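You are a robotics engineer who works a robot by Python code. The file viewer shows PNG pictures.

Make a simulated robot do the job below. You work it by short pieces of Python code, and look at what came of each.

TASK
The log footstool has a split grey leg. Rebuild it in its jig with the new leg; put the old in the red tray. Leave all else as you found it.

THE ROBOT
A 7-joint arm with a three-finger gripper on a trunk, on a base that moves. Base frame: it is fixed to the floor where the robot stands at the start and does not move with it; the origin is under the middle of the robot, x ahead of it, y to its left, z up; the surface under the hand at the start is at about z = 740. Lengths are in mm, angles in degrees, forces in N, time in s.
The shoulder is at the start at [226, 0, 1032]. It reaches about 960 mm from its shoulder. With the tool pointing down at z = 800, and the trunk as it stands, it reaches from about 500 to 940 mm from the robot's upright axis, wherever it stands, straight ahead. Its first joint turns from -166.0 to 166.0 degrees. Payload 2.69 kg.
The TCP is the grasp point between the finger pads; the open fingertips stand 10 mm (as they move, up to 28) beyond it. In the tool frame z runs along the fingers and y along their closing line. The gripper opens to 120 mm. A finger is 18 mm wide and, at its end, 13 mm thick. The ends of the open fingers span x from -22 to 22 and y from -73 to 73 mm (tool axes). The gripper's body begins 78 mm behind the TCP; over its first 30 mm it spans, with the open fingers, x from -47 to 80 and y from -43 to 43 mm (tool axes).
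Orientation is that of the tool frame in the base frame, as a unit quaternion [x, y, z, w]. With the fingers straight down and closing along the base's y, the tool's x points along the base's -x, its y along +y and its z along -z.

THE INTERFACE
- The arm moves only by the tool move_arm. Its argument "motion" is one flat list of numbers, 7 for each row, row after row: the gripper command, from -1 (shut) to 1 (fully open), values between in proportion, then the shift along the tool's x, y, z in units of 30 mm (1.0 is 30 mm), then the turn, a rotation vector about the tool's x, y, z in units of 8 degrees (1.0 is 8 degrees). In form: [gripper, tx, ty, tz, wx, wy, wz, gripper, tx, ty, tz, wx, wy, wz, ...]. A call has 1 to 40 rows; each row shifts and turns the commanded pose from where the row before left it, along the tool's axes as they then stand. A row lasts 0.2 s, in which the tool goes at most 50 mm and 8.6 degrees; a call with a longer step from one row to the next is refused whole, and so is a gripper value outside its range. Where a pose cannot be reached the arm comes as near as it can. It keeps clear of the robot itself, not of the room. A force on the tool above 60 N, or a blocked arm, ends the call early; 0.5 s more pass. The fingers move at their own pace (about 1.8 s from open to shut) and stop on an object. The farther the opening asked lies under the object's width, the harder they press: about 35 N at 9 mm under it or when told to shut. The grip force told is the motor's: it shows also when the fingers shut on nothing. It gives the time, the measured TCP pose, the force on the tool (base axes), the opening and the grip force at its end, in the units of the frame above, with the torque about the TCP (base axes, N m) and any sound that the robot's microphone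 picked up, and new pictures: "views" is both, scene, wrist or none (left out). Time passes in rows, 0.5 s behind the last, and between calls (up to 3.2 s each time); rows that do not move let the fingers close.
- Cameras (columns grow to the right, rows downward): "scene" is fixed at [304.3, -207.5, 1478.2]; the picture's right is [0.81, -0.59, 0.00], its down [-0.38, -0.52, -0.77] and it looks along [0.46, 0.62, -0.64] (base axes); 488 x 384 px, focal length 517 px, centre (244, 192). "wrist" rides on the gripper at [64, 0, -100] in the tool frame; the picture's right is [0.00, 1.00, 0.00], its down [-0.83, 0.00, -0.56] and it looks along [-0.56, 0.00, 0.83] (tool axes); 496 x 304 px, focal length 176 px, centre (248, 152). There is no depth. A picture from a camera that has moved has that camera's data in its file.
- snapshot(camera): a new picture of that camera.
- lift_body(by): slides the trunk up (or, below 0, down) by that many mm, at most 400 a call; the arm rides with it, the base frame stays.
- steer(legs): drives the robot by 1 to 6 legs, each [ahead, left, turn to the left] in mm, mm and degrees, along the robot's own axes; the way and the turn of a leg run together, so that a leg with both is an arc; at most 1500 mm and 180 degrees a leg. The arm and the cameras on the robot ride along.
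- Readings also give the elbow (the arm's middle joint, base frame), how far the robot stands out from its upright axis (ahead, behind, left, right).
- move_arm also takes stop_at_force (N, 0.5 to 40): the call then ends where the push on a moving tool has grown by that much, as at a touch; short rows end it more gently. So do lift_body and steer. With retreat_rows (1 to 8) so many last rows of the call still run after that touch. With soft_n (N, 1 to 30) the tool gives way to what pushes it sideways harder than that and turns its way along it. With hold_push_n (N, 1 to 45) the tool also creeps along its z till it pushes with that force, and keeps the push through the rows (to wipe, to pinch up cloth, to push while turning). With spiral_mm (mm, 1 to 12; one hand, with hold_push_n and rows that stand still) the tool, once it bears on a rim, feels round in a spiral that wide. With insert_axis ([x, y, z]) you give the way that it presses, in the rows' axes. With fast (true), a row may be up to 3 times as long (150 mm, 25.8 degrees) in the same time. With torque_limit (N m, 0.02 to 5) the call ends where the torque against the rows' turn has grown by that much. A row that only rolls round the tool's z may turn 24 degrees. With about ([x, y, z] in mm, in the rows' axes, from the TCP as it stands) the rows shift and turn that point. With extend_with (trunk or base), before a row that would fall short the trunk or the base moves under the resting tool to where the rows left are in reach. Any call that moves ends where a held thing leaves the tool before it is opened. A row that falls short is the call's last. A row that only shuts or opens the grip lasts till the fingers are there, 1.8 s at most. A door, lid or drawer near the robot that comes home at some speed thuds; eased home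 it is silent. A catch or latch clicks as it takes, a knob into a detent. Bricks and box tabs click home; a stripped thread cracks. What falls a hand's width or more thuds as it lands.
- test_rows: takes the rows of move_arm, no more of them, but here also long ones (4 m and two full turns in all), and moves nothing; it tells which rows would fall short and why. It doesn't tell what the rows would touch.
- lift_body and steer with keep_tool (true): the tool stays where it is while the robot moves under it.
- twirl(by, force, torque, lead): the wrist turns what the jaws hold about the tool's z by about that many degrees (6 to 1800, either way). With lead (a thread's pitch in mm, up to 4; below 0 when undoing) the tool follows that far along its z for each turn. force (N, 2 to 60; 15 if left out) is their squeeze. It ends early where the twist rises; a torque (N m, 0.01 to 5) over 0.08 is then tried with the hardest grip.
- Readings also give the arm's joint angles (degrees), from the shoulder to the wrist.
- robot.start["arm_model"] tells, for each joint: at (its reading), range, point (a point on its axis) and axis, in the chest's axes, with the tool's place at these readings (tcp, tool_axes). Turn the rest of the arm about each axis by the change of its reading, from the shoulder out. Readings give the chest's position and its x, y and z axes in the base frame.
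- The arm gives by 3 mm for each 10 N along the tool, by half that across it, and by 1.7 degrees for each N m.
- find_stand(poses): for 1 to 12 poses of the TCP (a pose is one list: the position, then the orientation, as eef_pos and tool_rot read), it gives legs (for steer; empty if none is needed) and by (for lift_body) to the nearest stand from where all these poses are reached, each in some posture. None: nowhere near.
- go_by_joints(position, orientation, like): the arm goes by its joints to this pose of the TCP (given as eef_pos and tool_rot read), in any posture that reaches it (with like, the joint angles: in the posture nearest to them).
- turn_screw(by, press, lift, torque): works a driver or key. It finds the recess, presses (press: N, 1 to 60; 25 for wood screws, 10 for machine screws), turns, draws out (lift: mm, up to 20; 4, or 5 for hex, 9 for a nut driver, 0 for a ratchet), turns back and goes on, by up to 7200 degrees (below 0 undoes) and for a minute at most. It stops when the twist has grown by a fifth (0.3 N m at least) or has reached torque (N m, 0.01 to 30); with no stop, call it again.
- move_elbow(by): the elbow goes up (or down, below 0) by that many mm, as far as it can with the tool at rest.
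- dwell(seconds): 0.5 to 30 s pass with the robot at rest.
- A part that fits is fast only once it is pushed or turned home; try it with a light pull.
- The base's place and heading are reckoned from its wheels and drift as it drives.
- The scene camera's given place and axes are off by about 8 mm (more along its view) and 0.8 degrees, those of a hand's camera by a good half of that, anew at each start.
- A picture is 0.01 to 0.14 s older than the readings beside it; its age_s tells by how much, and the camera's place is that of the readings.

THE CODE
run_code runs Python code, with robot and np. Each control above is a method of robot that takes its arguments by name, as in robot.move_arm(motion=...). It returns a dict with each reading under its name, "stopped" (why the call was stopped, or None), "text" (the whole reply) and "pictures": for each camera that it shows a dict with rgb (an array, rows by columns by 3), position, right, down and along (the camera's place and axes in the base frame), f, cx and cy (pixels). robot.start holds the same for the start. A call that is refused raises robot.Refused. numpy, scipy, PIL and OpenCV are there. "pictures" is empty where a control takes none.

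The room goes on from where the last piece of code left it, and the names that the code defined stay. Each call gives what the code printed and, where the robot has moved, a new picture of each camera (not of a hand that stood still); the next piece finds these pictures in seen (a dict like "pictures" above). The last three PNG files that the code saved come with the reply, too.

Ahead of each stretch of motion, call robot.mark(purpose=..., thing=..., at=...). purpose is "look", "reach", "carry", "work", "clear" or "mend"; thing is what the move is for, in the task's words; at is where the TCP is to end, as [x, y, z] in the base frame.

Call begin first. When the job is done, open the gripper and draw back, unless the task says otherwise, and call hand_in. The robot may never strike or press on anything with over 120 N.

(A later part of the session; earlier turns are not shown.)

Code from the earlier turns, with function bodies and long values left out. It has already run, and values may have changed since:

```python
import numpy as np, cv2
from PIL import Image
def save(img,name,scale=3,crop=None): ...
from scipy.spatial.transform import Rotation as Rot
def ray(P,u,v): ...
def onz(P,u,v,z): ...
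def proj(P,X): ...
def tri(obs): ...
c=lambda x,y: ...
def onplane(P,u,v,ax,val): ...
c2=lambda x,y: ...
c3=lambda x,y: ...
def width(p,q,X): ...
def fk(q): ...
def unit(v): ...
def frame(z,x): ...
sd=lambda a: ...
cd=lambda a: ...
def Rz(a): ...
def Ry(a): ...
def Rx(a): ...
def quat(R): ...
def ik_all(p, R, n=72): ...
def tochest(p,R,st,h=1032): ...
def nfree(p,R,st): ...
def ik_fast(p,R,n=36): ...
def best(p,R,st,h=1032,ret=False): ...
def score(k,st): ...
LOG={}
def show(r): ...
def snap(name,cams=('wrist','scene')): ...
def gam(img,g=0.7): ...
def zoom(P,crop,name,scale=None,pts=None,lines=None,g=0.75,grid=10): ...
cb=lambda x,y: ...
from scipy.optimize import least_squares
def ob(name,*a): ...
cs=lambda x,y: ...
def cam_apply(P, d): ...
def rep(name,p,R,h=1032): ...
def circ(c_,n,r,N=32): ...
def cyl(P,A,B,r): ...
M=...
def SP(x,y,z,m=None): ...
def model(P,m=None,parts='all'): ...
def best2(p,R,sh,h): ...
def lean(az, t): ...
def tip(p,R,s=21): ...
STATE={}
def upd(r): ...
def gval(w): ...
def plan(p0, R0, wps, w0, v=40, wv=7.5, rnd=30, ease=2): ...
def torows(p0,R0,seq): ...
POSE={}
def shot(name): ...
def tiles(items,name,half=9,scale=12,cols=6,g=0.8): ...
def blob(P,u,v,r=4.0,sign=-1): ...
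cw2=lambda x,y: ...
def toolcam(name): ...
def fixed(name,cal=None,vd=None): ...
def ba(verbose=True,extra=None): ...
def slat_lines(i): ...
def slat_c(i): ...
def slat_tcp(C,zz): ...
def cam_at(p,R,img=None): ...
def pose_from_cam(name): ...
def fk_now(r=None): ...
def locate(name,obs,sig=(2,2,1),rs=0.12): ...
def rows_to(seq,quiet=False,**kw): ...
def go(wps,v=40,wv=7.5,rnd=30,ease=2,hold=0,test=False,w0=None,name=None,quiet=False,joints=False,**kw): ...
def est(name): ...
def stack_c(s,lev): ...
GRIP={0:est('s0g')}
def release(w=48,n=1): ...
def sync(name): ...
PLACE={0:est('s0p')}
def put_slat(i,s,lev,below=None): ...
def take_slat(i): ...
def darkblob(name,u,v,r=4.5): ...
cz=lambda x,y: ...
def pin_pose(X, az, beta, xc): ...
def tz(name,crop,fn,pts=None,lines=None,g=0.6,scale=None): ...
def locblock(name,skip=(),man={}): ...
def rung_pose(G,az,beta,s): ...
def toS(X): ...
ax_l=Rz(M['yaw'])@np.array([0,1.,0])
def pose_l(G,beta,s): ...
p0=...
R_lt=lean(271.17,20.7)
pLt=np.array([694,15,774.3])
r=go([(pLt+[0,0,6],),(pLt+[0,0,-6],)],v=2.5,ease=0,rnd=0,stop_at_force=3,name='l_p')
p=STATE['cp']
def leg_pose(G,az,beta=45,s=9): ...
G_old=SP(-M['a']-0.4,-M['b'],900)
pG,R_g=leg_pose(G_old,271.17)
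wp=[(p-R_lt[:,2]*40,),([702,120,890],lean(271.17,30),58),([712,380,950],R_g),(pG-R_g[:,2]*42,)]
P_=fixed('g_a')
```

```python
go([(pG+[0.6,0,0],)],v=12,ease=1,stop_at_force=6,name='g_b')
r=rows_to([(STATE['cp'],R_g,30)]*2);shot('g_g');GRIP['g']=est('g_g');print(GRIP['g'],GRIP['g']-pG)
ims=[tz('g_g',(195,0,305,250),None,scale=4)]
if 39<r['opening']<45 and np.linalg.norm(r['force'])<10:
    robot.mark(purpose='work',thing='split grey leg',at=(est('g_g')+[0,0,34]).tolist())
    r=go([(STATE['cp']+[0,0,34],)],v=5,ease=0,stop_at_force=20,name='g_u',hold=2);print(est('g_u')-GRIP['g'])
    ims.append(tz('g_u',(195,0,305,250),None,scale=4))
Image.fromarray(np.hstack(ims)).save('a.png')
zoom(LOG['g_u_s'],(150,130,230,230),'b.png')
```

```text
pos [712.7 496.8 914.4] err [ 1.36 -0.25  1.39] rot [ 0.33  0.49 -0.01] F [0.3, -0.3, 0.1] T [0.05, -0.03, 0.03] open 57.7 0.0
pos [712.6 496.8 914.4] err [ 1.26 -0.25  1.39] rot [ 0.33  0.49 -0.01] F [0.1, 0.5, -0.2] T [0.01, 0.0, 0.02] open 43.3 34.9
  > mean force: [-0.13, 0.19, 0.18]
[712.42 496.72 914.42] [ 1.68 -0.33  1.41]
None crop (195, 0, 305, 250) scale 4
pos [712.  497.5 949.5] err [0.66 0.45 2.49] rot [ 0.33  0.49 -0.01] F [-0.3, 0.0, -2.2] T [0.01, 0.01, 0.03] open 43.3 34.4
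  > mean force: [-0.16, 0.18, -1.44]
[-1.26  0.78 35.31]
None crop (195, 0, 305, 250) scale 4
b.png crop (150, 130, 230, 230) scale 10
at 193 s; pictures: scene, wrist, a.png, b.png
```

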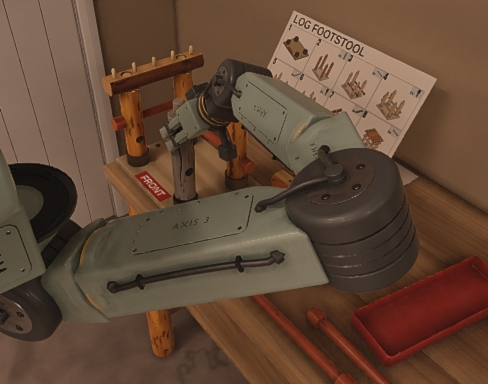

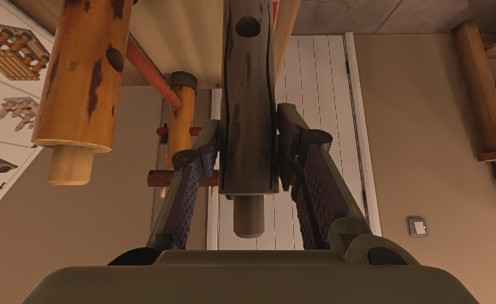

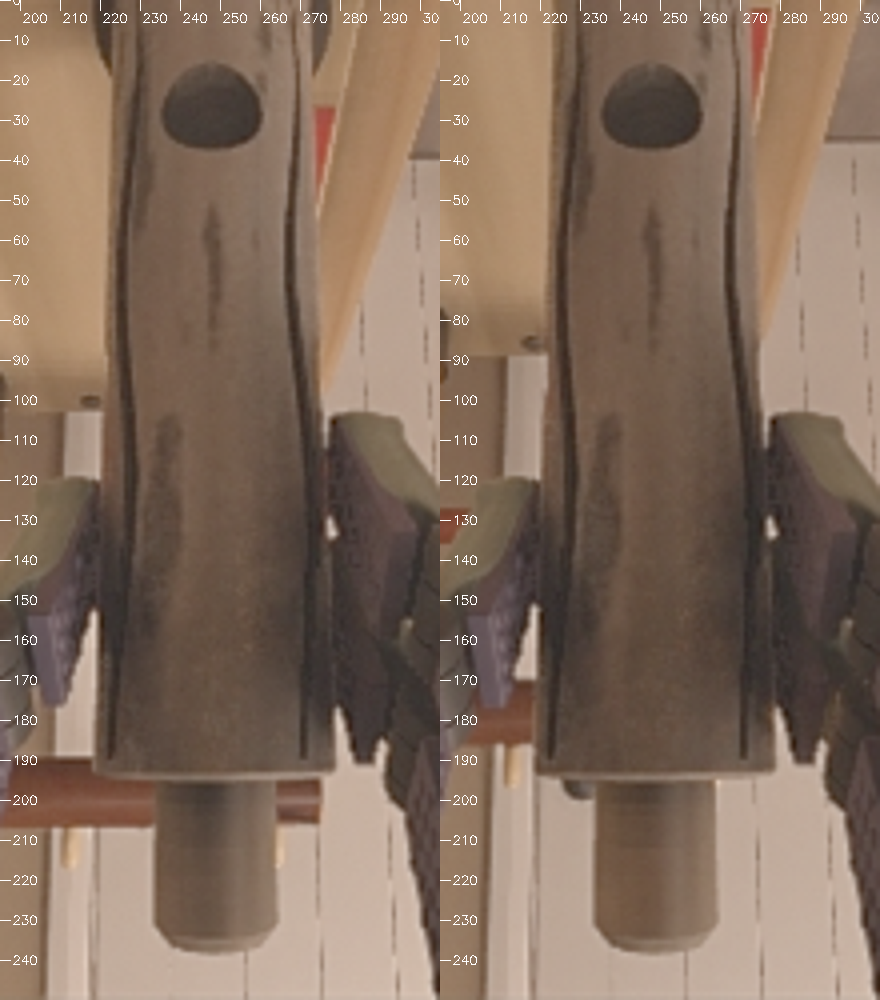

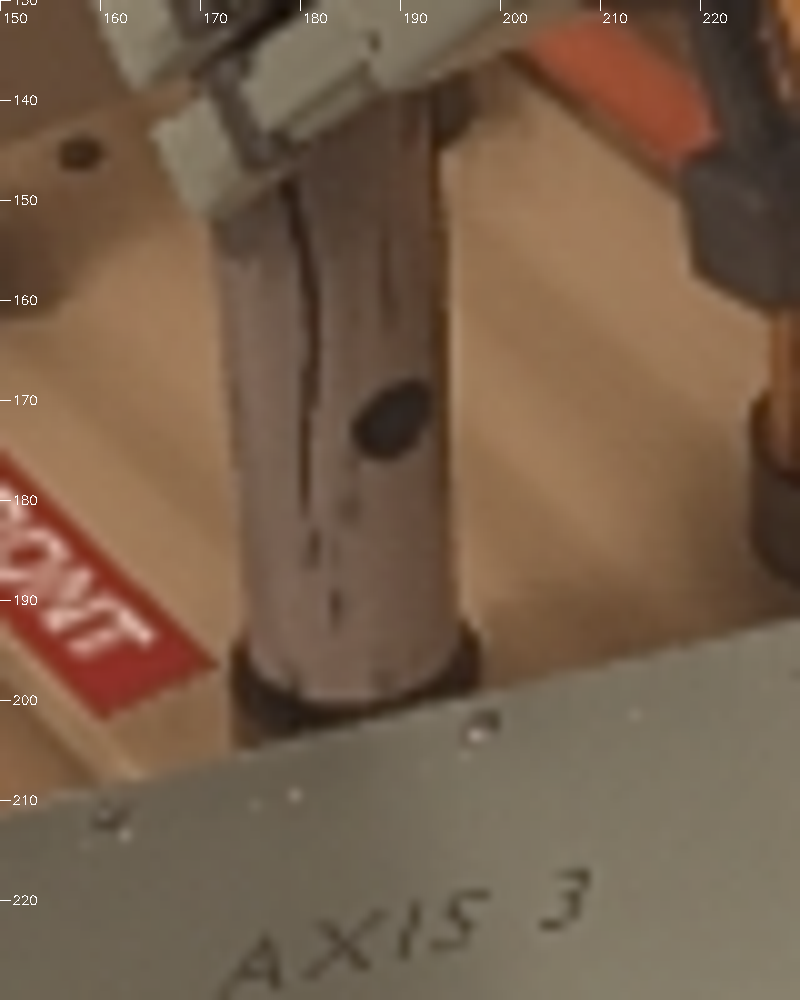

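```python
cs_=[onz(fixed('W1'),*q,762) for q in((432/3,122/3),(600/3,146/3),(593/3,510/3),(482/3,497/3))];print(cs_)
tc=np.mean(cs_,0);td=unit((cs_[2]+cs_[3])-(cs_[0]+cs_[1]));azt=np.degrees(np.arctan2(td[1],td[0]));print(tc,azt,np.linalg.norm(cs_[0]-cs_[1]))
sync('g_u');p=STATE['cp']
Gt=np.r_[(tc-td*37)[:2],765.]
pT,R_t=leg_pose(Gt,360+azt,-45)
wp=[(p+[0,-12,14],),leg_pose([760,330,960],290,20),leg_pose([840,160,920],330,-20),(pT+[0,3,85],R_t),(pT+[0,0,32],)]
robot.mark(purpose='carry',thing='split grey leg',at=pT.tolist())
go(wp+[(pT,)],test=True,wv=6.5,rnd=25)
go(wp,wv=6.5,rnd=25,joints=True,name='g_k',hold=1);sync('g_k')
save(gam(LOG['g_k_w']['rgb']),'a.png',2)
```

```text
[array([772.57,  11.41, 762.  ]), array([784.38, 110.69, 762.  ]), array([1073.43,   62.16,  762.  ]), array([1059.18,  -35.97,  762.  ])]
[922.39  37.07 762.  ] -9.459961308861104 99.97722290283049
23 every row is in reach
pos [874.3  45.8 803.8] err [ 1.24  0.51 -6.21] rot [0.29 0.28 0.13] F [-0.2, -0.4, -1.4] T [0.01, 0.08, -0.01] open 43.3 35.5
   q [88.9, 90.0, -100.1, 125.5, -134.7, 54.5, 62.3] elbow [407.9, -114.6, 1024.8] chest z 1031.4
at 198 s; pictures: scene, wrist, a.png
```

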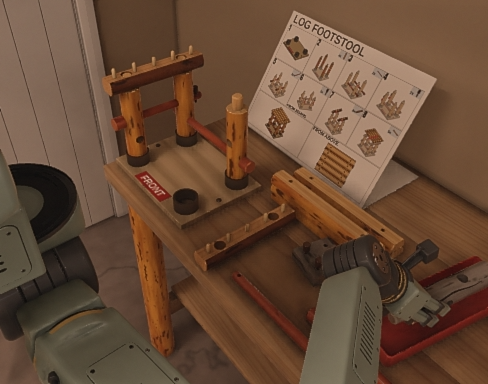

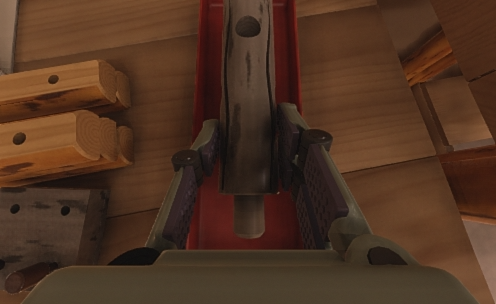

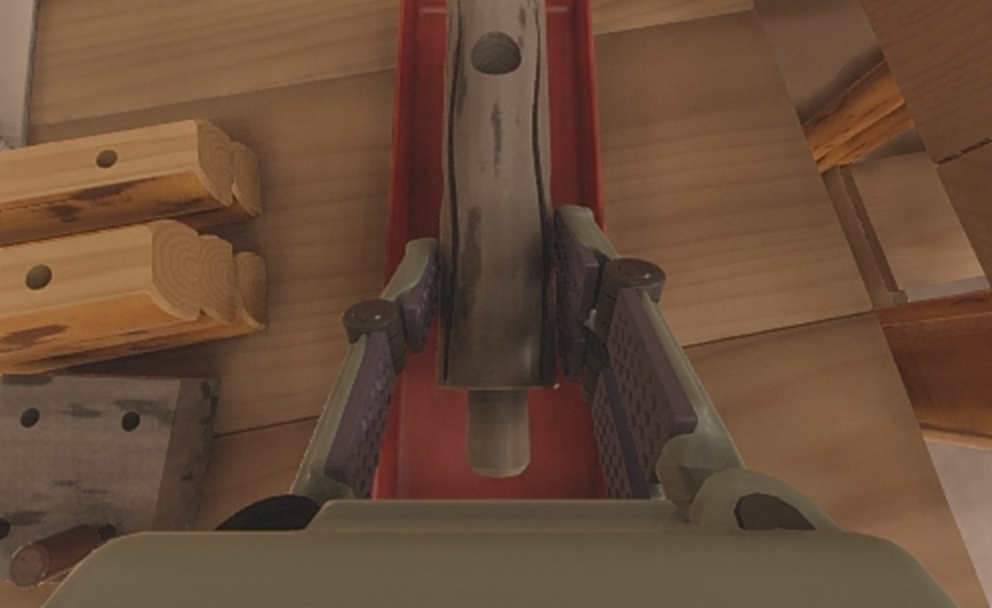

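```python
go([(pT+[0,0,9],)],v=12,ease=0,stop_at_force=4,quiet=True)
r=go([(pT+[0,0,-8],)],v=3,ease=0,stop_at_force=4,name='g_p');print(est('g_p'),pT)
if r['stopped']:
    robot.mark(purpose='clear',thing='split grey leg',at=(est('g_p')-R_t[:,2]*60).tolist())
    release(53,2);shot('g_r')
# new leg from the earlier views
NL=np.array([1150.,35.])
def legl(P,xy,z0=740,yaw=180):
    X=lambda z:np.r_[xy,z];L=cyl(P,X(z0),X(z0+188.5),21.5)+cyl(P,X(z0+188.5),X(z0+216),11)
    for a,h in((yaw,67.8),(yaw-90,108.3)):
        d=np.array([cd(a),sd(a),0]);e=np.array([-sd(a),cd(a),0]);t=np.linspace(0,360,25)
        L.append(np.array([X(z0+h+9*sd(k))+e*9*cd(k)+d*np.sqrt(21.5**2-81*cd(k)**2) for k in t]))
    return L
ims=[]
for n in('W0','W1','W2','W3'):
    P_=fixed(n);u,v=proj(P_,np.r_[NL,830]).astype(int);ims.append(zoom(P_,(u-22,v-45,u+22,v+45),None,scale=8,lines=legl(P_,NL)))
Image.fromarray(np.hstack(ims)).save('a.png')
```

```text
pos [871.5  45.1 780.2] err [-1.56 -0.19 10.19] rot [0.33 0.28 0.03] F [-0.6, -0.1, 0.3] T [-0.03, 0.08, -0.01] open 43.3 34.8
  > stopped in row 5: the force on the tool changed by as much as was asked; the commanded pose now lies on the row's line, as far along as the tool got
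[871.79  45.66 780.47] [873.06  45.29 778.01]
  > mean force: [-0.19, 0.25, 0.23]
None crop (np.int64(258), np.int64(198), np.int64(302), np.int64(288)) scale 8
None crop (np.int64(163), np.int64(163), np.int64(207), np.int64(253)) scale 8
None crop (np.int64(177), np.int64(173), np.int64(221), np.int64(263)) scale 8
None crop (np.int64(189), np.int64(202), np.int64(233), np.int64(292)) scale 8
at 202 s; pictures: scene, wrist, a.png
```

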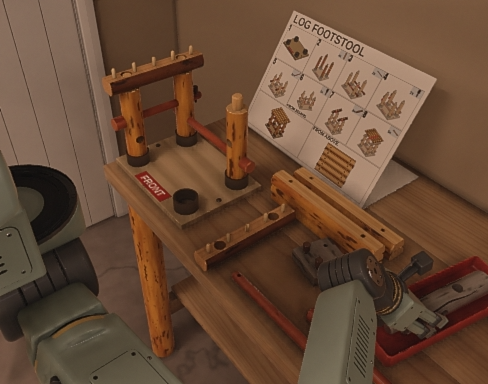

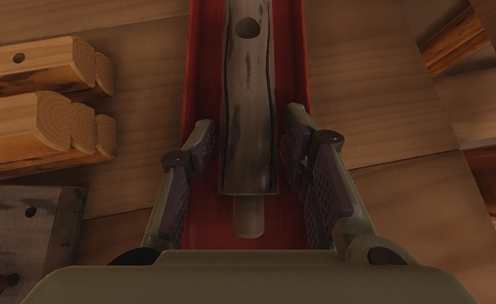

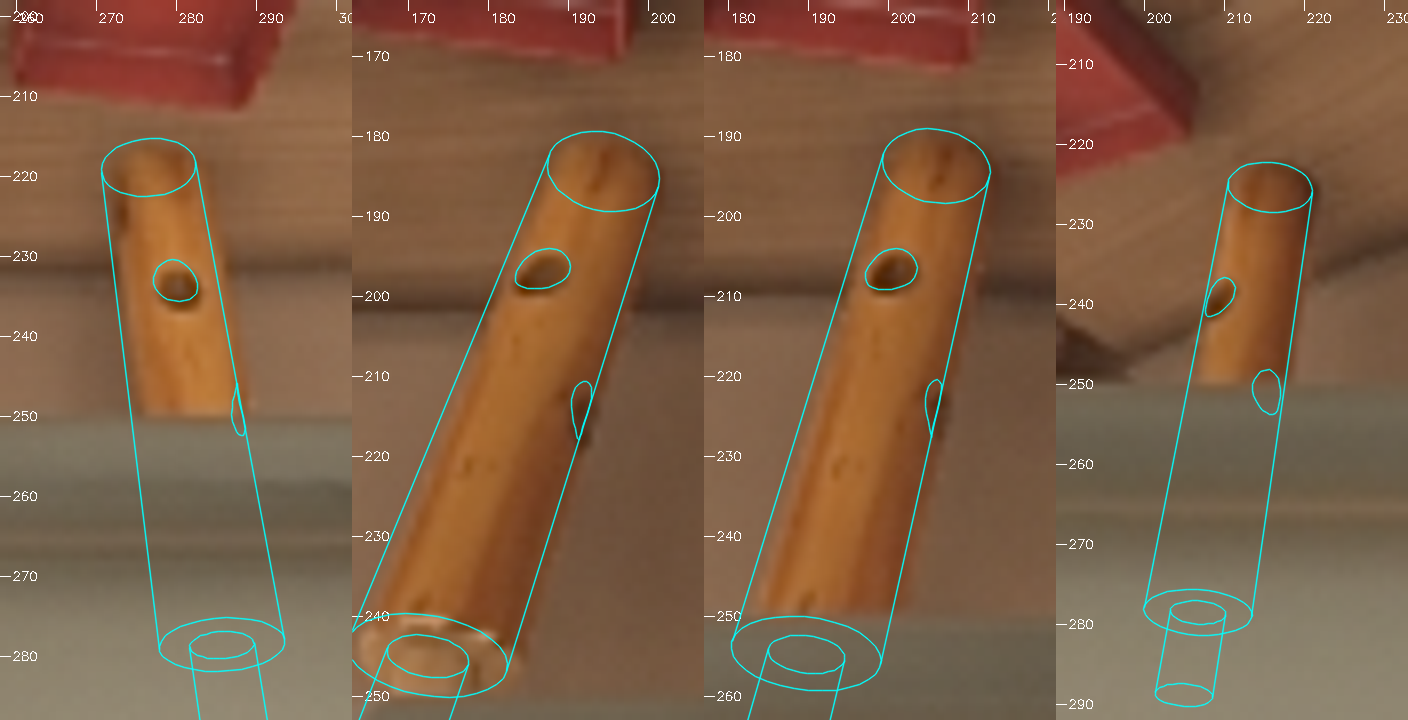

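```python
sync('g_r');p=STATE['cp']
NL=np.array([1152.,37.5])
pN,R_n=leg_pose(np.r_[NL,884],3,-45)
robot.mark(purpose='reach',thing='new leg',at=pN.tolist())
wp=[(p-R_t[:,2]*25+[0,0,25],),([900,38,900],None,60),(pN-R_n[:,2]*115,R_n)]
go(wp+[(pN,)],test=True,rnd=20)
go(wp,rnd=20,joints=True,name='n_a',hold=1);sync('n_a')
P_=fixed('n_a');zoom(P_,(205,50,295,160),'a.png',lines=legl(P_,NL,yaw=183));zoom(P_,(205,50,295,160),'b.png')
```

```text
13 every row is in reach
pos [1058.9   33.1  975.8] err [ 1.1   0.54 -2.53] rot [0.46 0.71 0.05] F [-0.8, -1.1, -0.1] T [0.0, 0.01, -0.03] open 60.6 0.1
   q [65.1, 99.6, -84.2, 83.1, -94.8, 54.3, 20.3] elbow [545.3, -63.7, 1095.2] chest z 1033.6
a.png crop (205, 50, 295, 160) scale 9
b.png crop (205, 50, 295, 160) scale 9
at 204 s; pictures: scene, wrist, a.png, b.png
```

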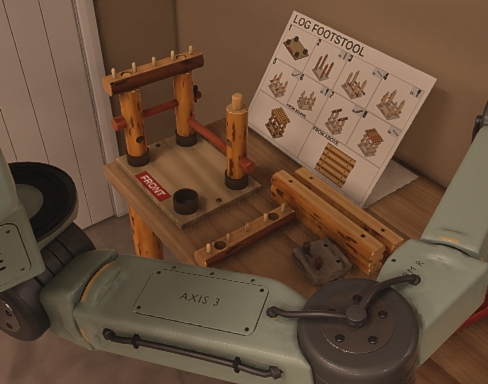

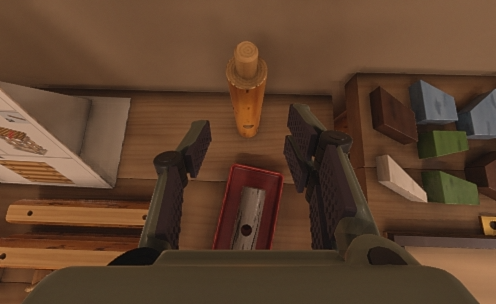

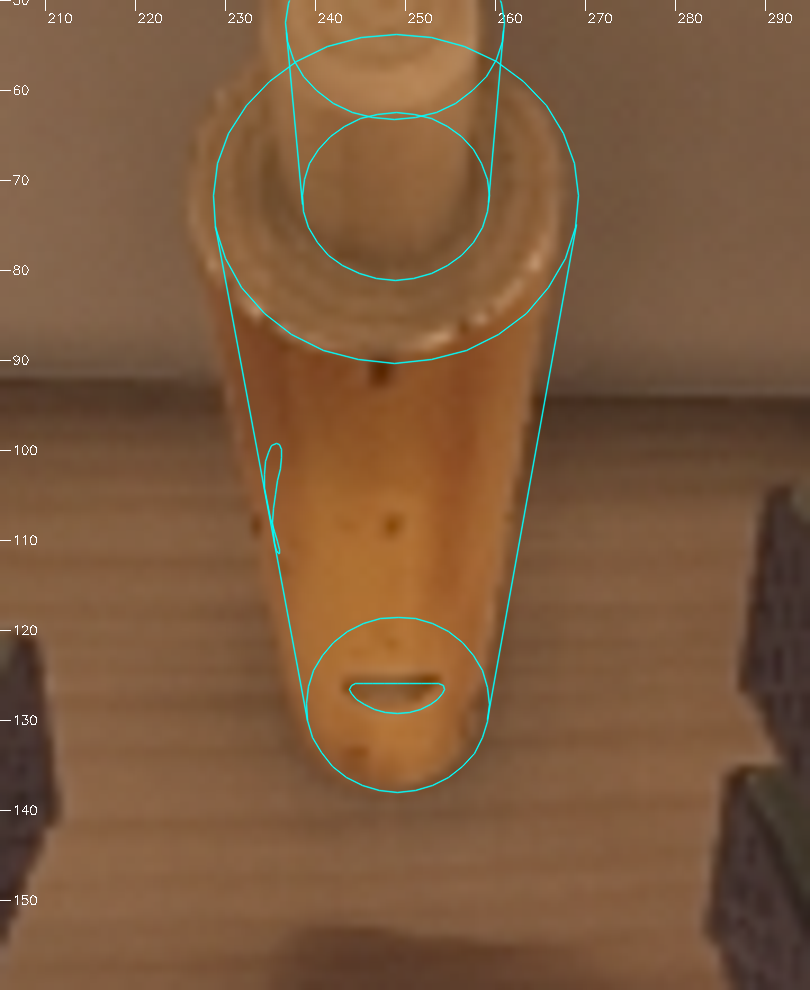

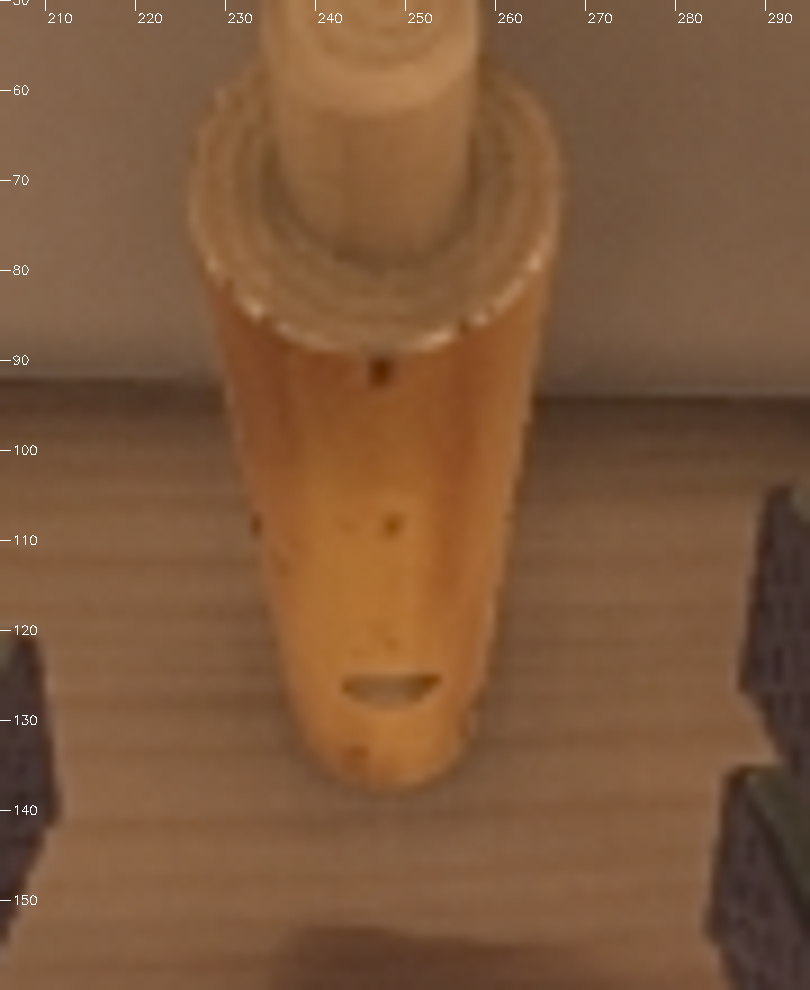

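```python
def fit_leg(P,sh,hole,xy0,z0,yaw0,foot=None):
    # sh: (umin,umax,vnear) of shoulder; hole: (umin,umax)
    def f(x):
        xy=x[:2];zz=z0+x[3];s=proj(P,circ(np.r_[xy,zz+188.5],[0,0,1],x[4],180));r=[s[:,0].min()-sh[0],s[:,0].max()-sh[1],s[:,1].max()-sh[2]]
        h=proj(P,legl(P,xy,zz,x[2])[-2]);r+=[(h[:,0].min()+h[:,0].max())/2-np.mean(hole)]
        if foot: s=proj(P,circ(np.r_[xy,zz+3],[0,0,1],x[4],180));r+=[s[:,1].max()-foot[1],s[:,0].mean()-foot[0]]
        return np.r_[np.array(r)/.3,x[3]/1.5,(x[4]-21.7)/.3]
    s=least_squares(f,np.r_[xy0,yaw0,0,21.7],diff_step=1e-5);print(s.x,s.fun);return s.x
Pa=cam_at(est('n_a'),pose_from_cam('n_a')[1])
x=fit_leg(Pa,(226,267.6,89.2),(242.9,253.9),NL,740,185,foot=(247.6,137.3))
NL=x[:2];yawN=x[2]
pN,R_n=leg_pose(np.r_[NL,884+x[3]],yawN-180,-45)
go([(pN-R_n[:,2]*45,R_n,60)],v=25,ease=1,name='n_b');sync('n_b')
P_=fixed('n_b');zoom(P_,(195,40,305,170),'a.png',lines=legl(P_,NL,yaw=yawN))
```

```text
[1152.65   40.04  186.43    0.29   21.8 ] [-0.16 -0.5   0.01  0.   -0.01  1.31  0.2   0.32]
pos [1106.2   36.   928.9] err [-1.9   0.98 -0.22] rot [0.28 0.52 0.02] F [0.0, -0.3, 0.5] T [-0.03, 0.02, 0.02] open 60.6 0.2
a.png crop (195, 40, 305, 170) scale 7
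at 205 s; pictures: scene, wrist, a.png
```

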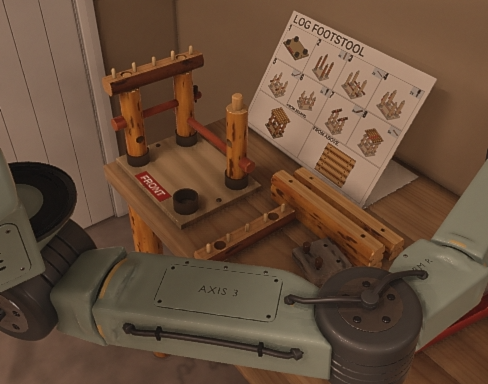

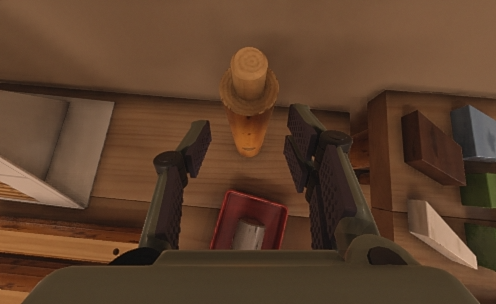

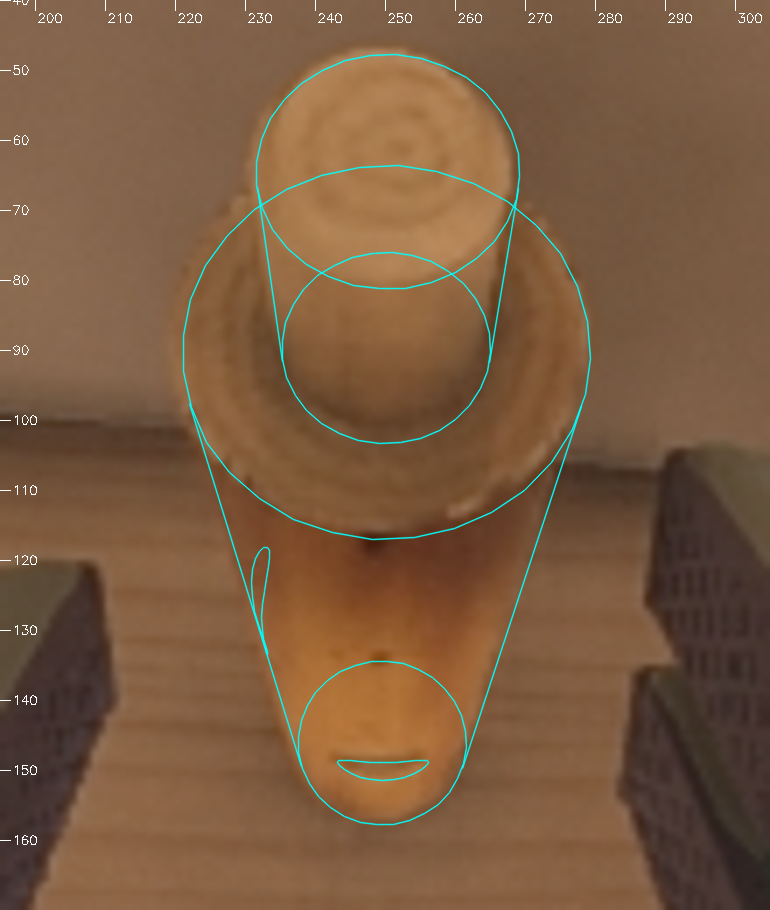

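```python
go([(pN-R_n[:,2]*12+[0.5,0.7,0],None,54)],v=16,ease=1,name='n_c',stop_at_force=5);sync('n_c')
go([(pN+[0.5,0.7,0],None,52)],v=6,ease=0,stop_at_force=5,name='n_d')
r=rows_to([(STATE['cp'],R_n,30)]*2);shot('n_g');GRIP['n']=est('n_g');print(GRIP['n']-pN)
ims=[tz('n_d',(195,60,305,210),None,scale=4),tz('n_g',(195,60,305,210),None,scale=4)]
if 40<r['opening']<46 and np.linalg.norm(r['force'])<10:
    robot.mark(purpose='carry',thing='new leg',at=(est('g_g')).tolist())
    r=go([(STATE['cp']+[-3,0,60],)],v=20,ease=1,name='n_u',hold=1);print(est('n_u')-GRIP['n'])
    ims.append(tz('n_u',(195,60,305,210),None,scale=4))
Image.fromarray(np.hstack(ims)).save('a.png')
```

```text
pos [1131.7   37.9  906.5] err [-0.08 -0.44  0.71] rot [0.39 0.42 0.06] F [-0.6, 0.2, -0.3] T [-0.04, 0.03, 0.02] open 54.4 0.0
pos [1140.7   36.5  896.1] err [ 0.48 -2.79 -1.2 ] rot [0.39 0.42 0.06] F [0.1, 0.5, -0.2] T [0.02, -0.02, -0.01] open 52.4 0.1
pos [1140.6   36.7  896.3] err [ 0.38 -2.59 -1.  ] rot [0.39 0.42 0.06] F [-0.7, 0.0, 0.5] T [-0.03, 0.0, -0.03] open 43.3 34.2
  > mean force: [-0.12, 0.09, 0.21]
[ 1.76 -0.8  -1.11]
None crop (195, 60, 305, 210) scale 4
None crop (195, 60, 305, 210) scale 4
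pos [1136.7   38.7  957. ] err [-0.52 -0.59 -0.3 ] rot [0.39 0.42 0.06] F [0.7, 0.1, -1.3] T [-0.03, 0.04, 0.02] open 43.3 35.1
[-3.49  0.79 61.46]
None crop (195, 60, 305, 210) scale 4
at 211 s; pictures: scene, wrist, a.png
```

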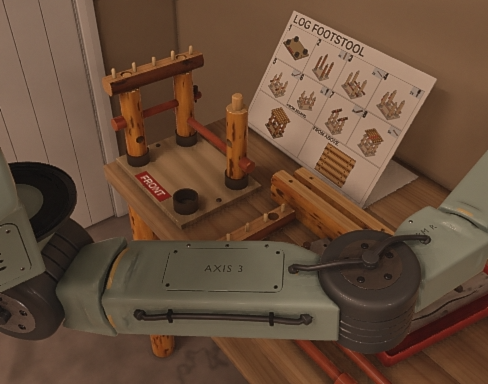

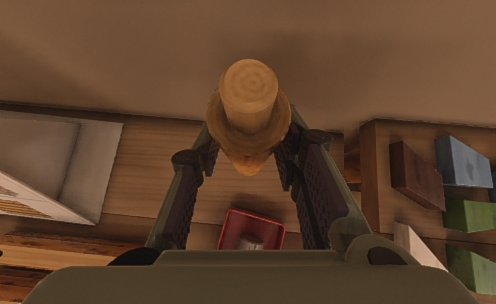

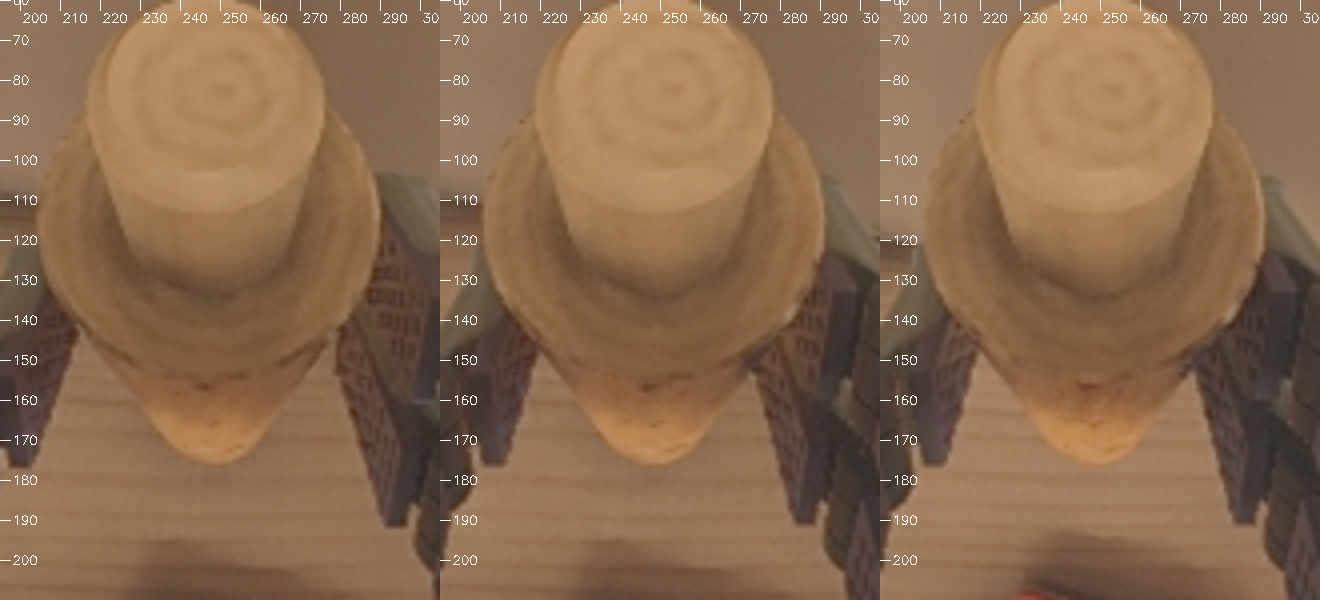

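```python
def estR(name): return Rot.from_matrix([pose_from_cam(name)[1],POSE[name][1]]).mean().as_matrix()
def sync2(name): STATE['cp']=est(name).copy();STATE['cR']=estR(name)
Rn_=Rot.from_matrix([estR('n_g'),estR('n_u'),estR('n_d')]).mean().as_matrix()
Pg=cam_at(est('n_g'),Rn_)
def f(x):
    s=proj(Pg,circ(np.r_[x[:2],x[2]+188.5],[0,0,1],21.8,180));t=proj(Pg,circ(np.r_[x[:2],x[2]+2.5],[0,0,1],21.8,180))
    return [s[:,0].min()-206,s[:,0].max()-291.3,s[:,1].max()-155.5,(t[:,1].max()-175.8),(x[2]-740)/2]
s=least_squares(f,np.r_[NL,740],diff_step=1e-5);print(s.x,s.fun)
foot_t=Rn_.T@(s.x-est('n_g'));print('foot in tool',foot_t)
R_c=Rz(271.17-yawN)@Rn_
CUP=np.array([711.4,509.9,756.])
pC=CUP-R_c@foot_t;print(pC)
sync('n_u');STATE['cR']=Rn_;p=STATE['cp']
wp=[([1040,70,1000],Rz(12)@Rn_),([800,330,1010],Rz(65)@Rn_),(pC+[0,-25,75],R_c),(pC+[0,0,58],),(pC+[0,0,35],)]
go(wp+[(pC,)],test=True,rnd=20,wv=6)
go(wp,rnd=20,wv=6,joints=True,name='n_k',hold=1);print(est('n_k')-pC)
P_=cam_at(est('n_k'),estR('n_k'),LOG['n_k_w']['rgb'])
zoom(P_,(215,135,285,205),'a.png',lines=[circ(np.r_[CUP[:2],782],[0,0,1],26.3),circ(np.r_[CUP[:2],782],[0,0,1],22.8),circ(CUP,[0,0,1],26.3)],scale=12)
Image.fromarray(np.hstack([zoom(LOG[n+'_s'],(165,160,205,220),None,scale=15) for n in('g_u','n_k')])).save('b.png')
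```

```text
[1153.04   38.79  740.05] [ 0.02 -0.02 -0.03  0.1   0.02]
foot in tool [-101.39    1.18  119.3 ]
[711.34 498.3  912.14]
21 every row is in reach
pos [710.7 499.  946.4] err [-0.64  0.7  -0.74] rot [ 0.22  0.03 -0.23] F [0.3, -0.2, -2.2] T [-0.02, 0.01, -0.01] open 43.3 34.6
   q [50.2, 90.5, -76.6, 129.2, -71.6, 56.1, -12.8] elbow [621.6, -10.1, 1044.5] chest z 1033.5
[ 0.01  0.82 34.08]
a.png crop (215, 135, 285, 205) scale 12
None crop (165, 160, 205, 220) scale 15
None crop (165, 160, 205, 220) scale 15
at 215 s; pictures: scene, wrist, a.png, b.png
```

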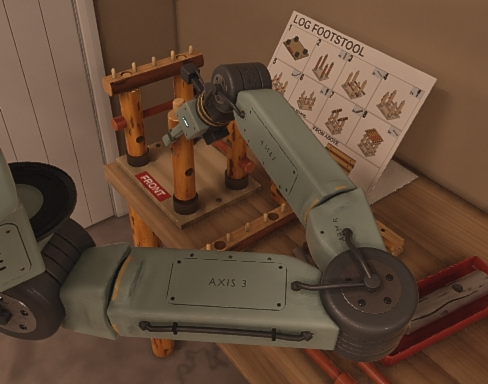

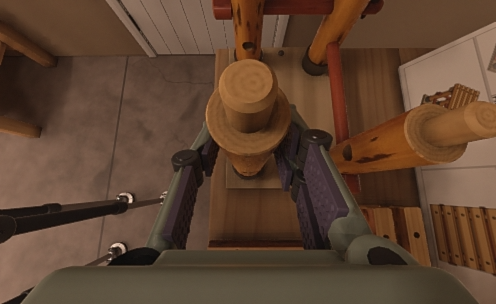

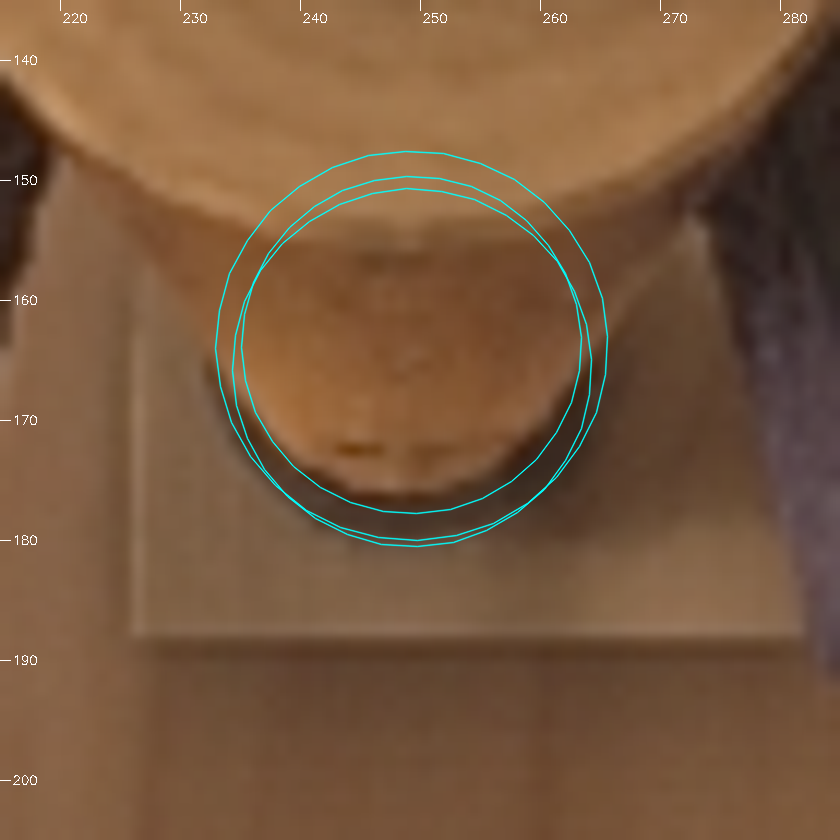

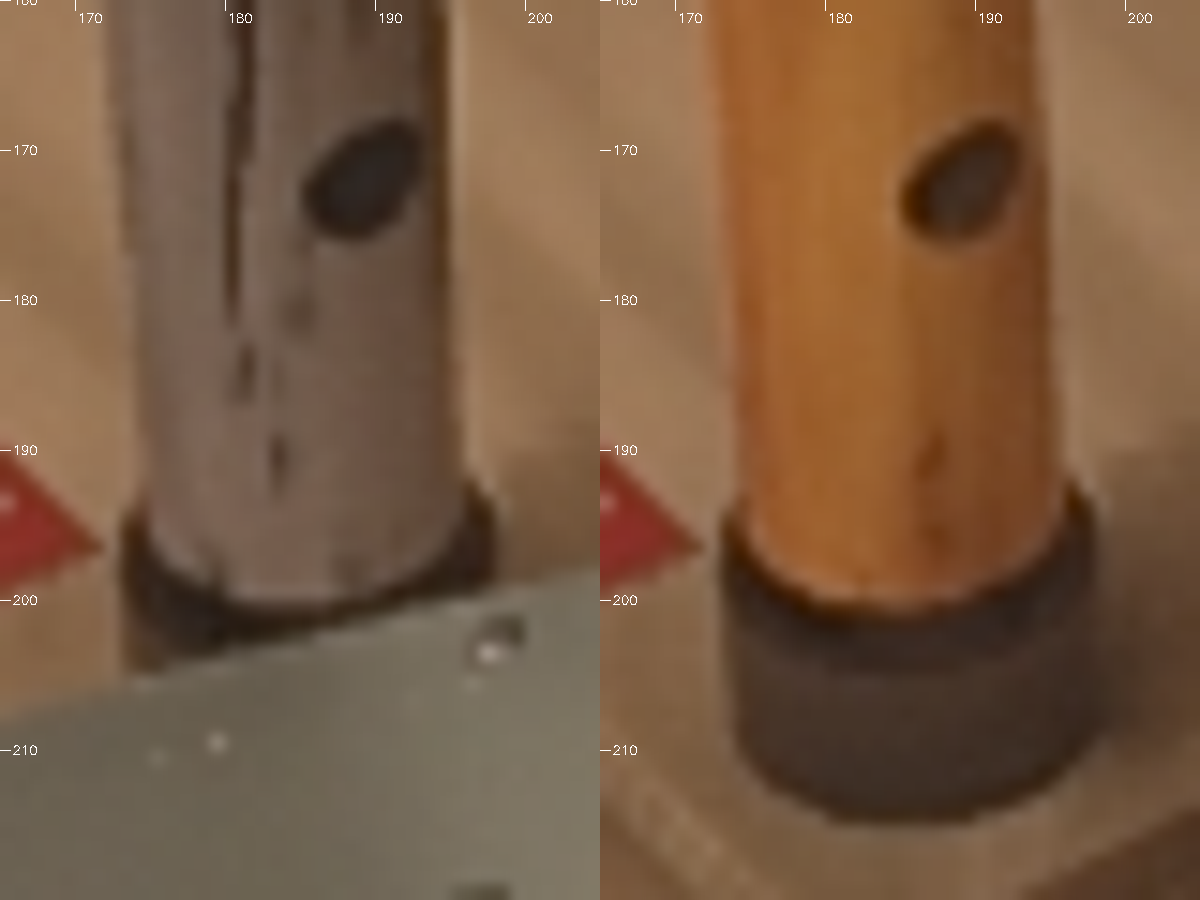

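```python
p=STATE['cp']+[0.4,-1.0,0]
r=rows_to([(p+[0,0,-z],R_c,30) for z in [1,3]+list(np.arange(7,44,4))],stop_at_force=9);shot('n_p');print(est('n_p')-pC)
Image.fromarray(np.hstack([zoom(LOG[n+'_s'],(165,160,205,220),None,scale=15) for n in('l_r','n_p')])).save('b.png')
```

```text
pos [712.6 497.3 911.2] err [ 0.86 -0.    7.06] rot [ 0.04  0.06 -0.3 ] F [-1.4, 0.8, 1.3] T [-0.02, 0.24, 0.02] open 43.3 34.6
  > stopped in row 12: the force on the tool changed by as much as was asked; the commanded pose now lies on the row's line, as far along as the tool got
[1.47 0.13 0.21]
None crop (165, 160, 205, 220) scale 15
None crop (165, 160, 205, 220) scale 15
at 218 s; pictures: scene, wrist, b.png
```

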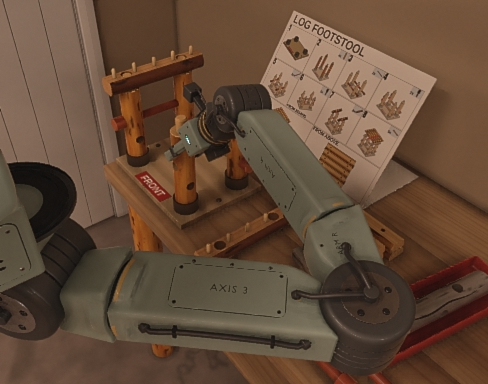

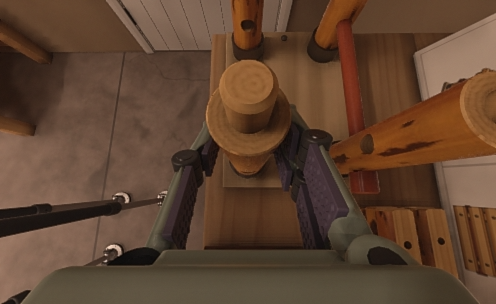

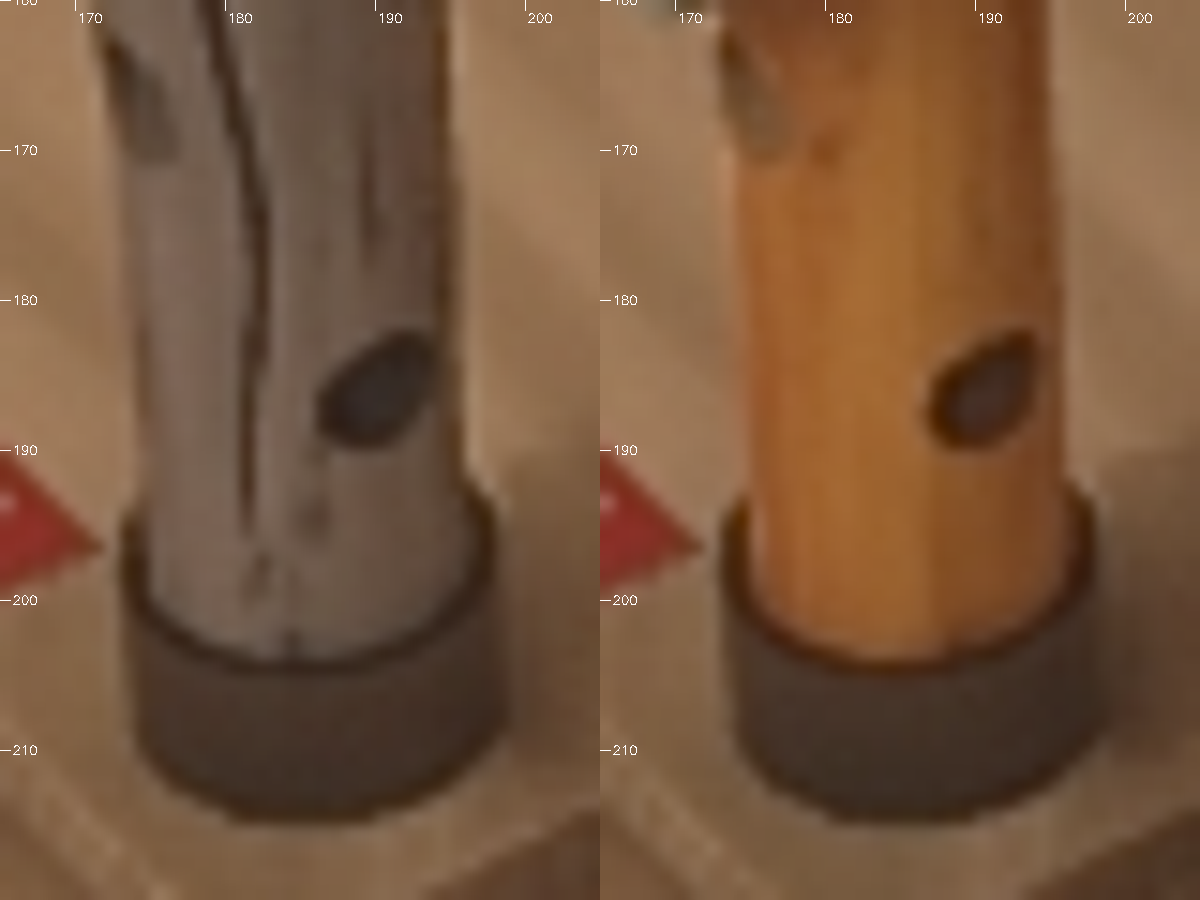

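```python
robot.mark(purpose='clear',thing='new leg',at=(est('n_p')-R_c[:,2]*60).tolist())
release(58,2);shot('n_r');sync2('n_r');p=STATE['cp']
pl=PLACE['l'];R_lt_m=Rot.from_matrix([estR('l_p'),estR('l_r'),estR('l_k')]).mean().as_matrix()
robot.mark(purpose='reach',thing='lower front rung',at=pl.tolist())
wp=[(p-R_c[:,2]*60,),([722,320,935],lean(40,-15),45),([712,150,885],lean(-35,8),37),([696,15,830],R_lt_m),(pl-R_lt_m[:,2]*20,)]
go(wp+[(pl,)],test=True,rnd=20,wv=8.3,ease=1)
go(wp,rnd=20,wv=8.3,ease=1,joints=True,name='l2_a',hold=1);sync2('l2_a')
Image.fromarray(np.hstack([zoom(LOG[n+'_s'],(165,110,205,220),None,scale=9) for n in('l_r','l2_a')])).save('b.png')
P_=cam_at(est('l2_a'),estR('l2_a'),LOG['l2_a_w']['rgb'])
Gl=pl+R_lt_m[:,2]*21.7
zoom(P_,(215,95,285,235),'a.png',lines=cyl(P_,Gl-ax_l*3,Gl+ax_l*20,14)+cyl(P_,Gl+ax_l*20,Gl+ax_l*280+[0,0,-6],8),scale=7)
```

```text
> mean force: [-0.43, 0.14, 0.25]
28 every row is in reach
pos [695.5   5.2 794.4] err [-0.18 -0.94  1.24] rot [-0.24 -0.12 -0.07] F [1.3, 0.5, 0.8] T [-0.01, 0.01, 0.0] open 37.2 0.1
   q [98.6, 100.0, -100.3, 111.1, -62.7, 74.4, 94.5] elbow [347.9, -112.4, 1093.0] chest z 1034.9
None crop (165, 110, 205, 220) scale 9
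None crop (165, 110, 205, 220) scale 9
a.png crop (215, 95, 285, 235) scale 7
at 225 s; pictures: scene, wrist, b.png, a.png
```

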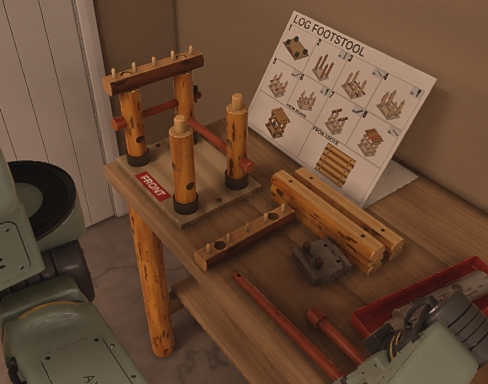

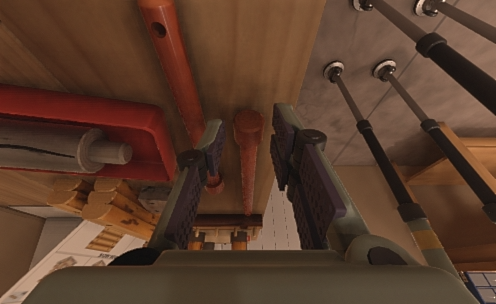

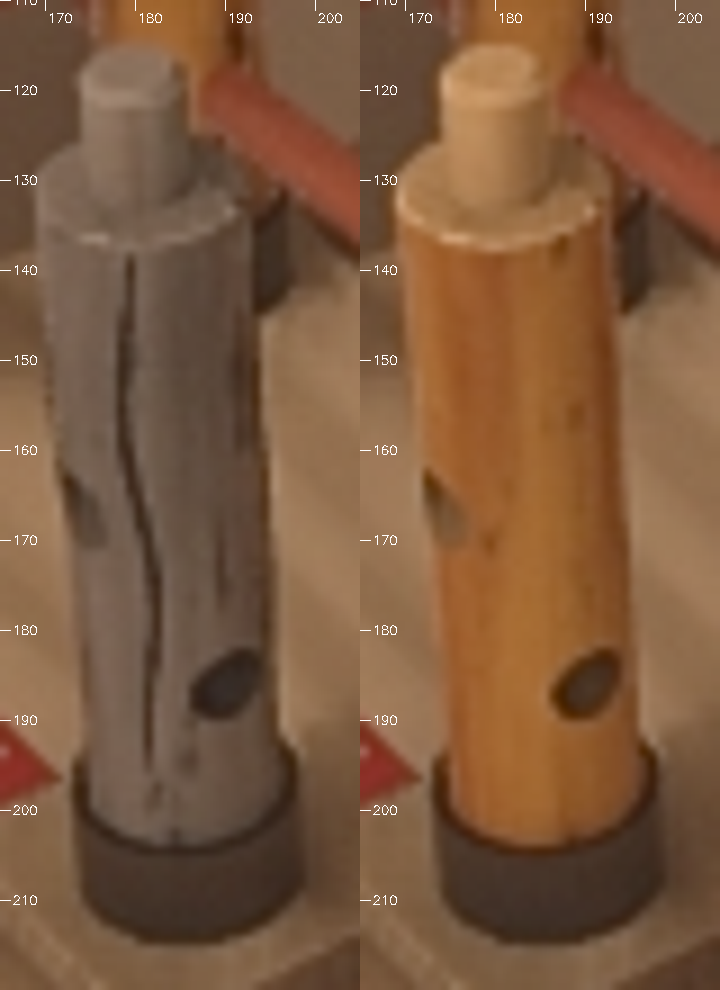

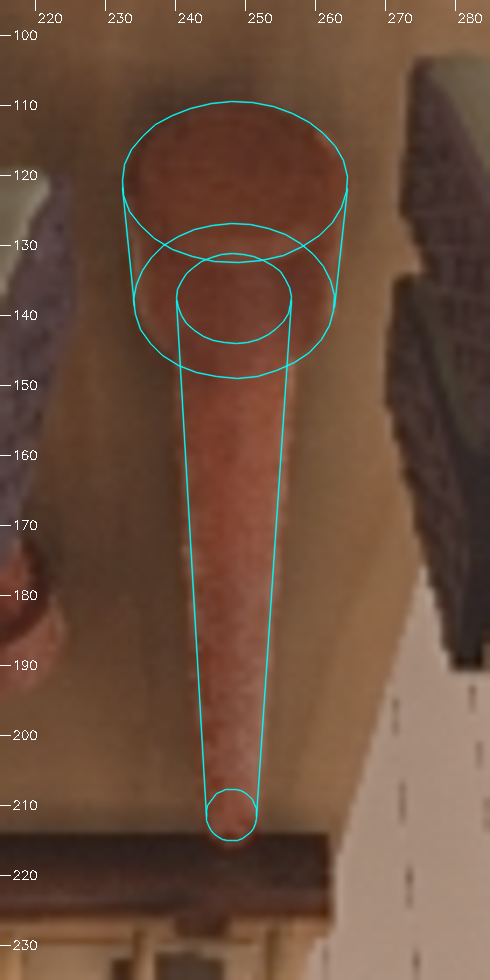

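```python
r=go([(pl+[0,0,0.3],R_lt_m)],v=5,ease=0,stop_at_force=3,name='l2_b');print(est('l2_b')-pl)
r=rows_to([(STATE['cp'],STATE['cR'],16)]*2);shot('l2_g')
def shift(nA,nB,box,cam='w',mode=cv2.MOTION_TRANSLATION,ch=None):
    x0,y0,x1,y1=box
    def prep(n):
        a=LOG[n+'_'+cam]['rgb'].astype(np.float32);a=a.mean(2) if ch is None else (a[...,0]-a[...,1])/(a.sum(2)+30)*300
        return cv2.GaussianBlur(a,(0,0),0.7)
    A,B=prep(nA),prep(nB);m=6
    T=A[y0:y1,x0:x1];res=cv2.matchTemplate(B[max(0,y0-m):y1+m,max(0,x0-m):x1+m],T,cv2.TM_CCOEFF_NORMED);_,mx,_,loc=cv2.minMaxLoc(res)
    Wm=np.array([[1,0,max(0,x0-m)+loc[0]],[0,1,max(0,y0-m)+loc[1]]],np.float32)
    try: cc,Wm=cv2.findTransformECC(T,B,Wm,cv2.MOTION_TRANSLATION,(3,60,1e-5),None,1)
    except cv2.error: cc=-1
    return np.round([Wm[0,2]-x0,Wm[1,2]-y0,cc],2)
print('head',shift('l_p','l2_g',(234,113,263,150)),'tip',shift('l_p','l2_g',(239,205,256,228)))
Image.fromarray(np.hstack([tz(n,(220,105,276,240),None,scale=7) for n in('l_p','l2_b','l2_g')])).save('a.png')
```

```text
pos [694.8  12.3 774.6] err [-0.66 -1.06 -0.21] rot [-0.32 -0.04 -0.06] F [-0.9, 0.6, 0.4] T [-0.03, 0.01, -0.01] open 37.2 0.0
[-0.57 -0.81  0.6 ]
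pos [694.8  12.3 774.6] err [-0.66 -1.06 -0.21] rot [ 0.08  0.38 -0.06] F [0.8, 0.4, 0.9] T [0.02, 0.0, 0.04] open 27.4 34.5
  > mean force: [-0.05, -0.19, -0.02]
head [0.25 1.09 0.95] tip [0.13 0.1  0.98]
None crop (220, 105, 276, 240) scale 7
None crop (220, 105, 276, 240) scale 7
None crop (220, 105, 276, 240) scale 7
at 228 s; pictures: scene, wrist, a.png
```

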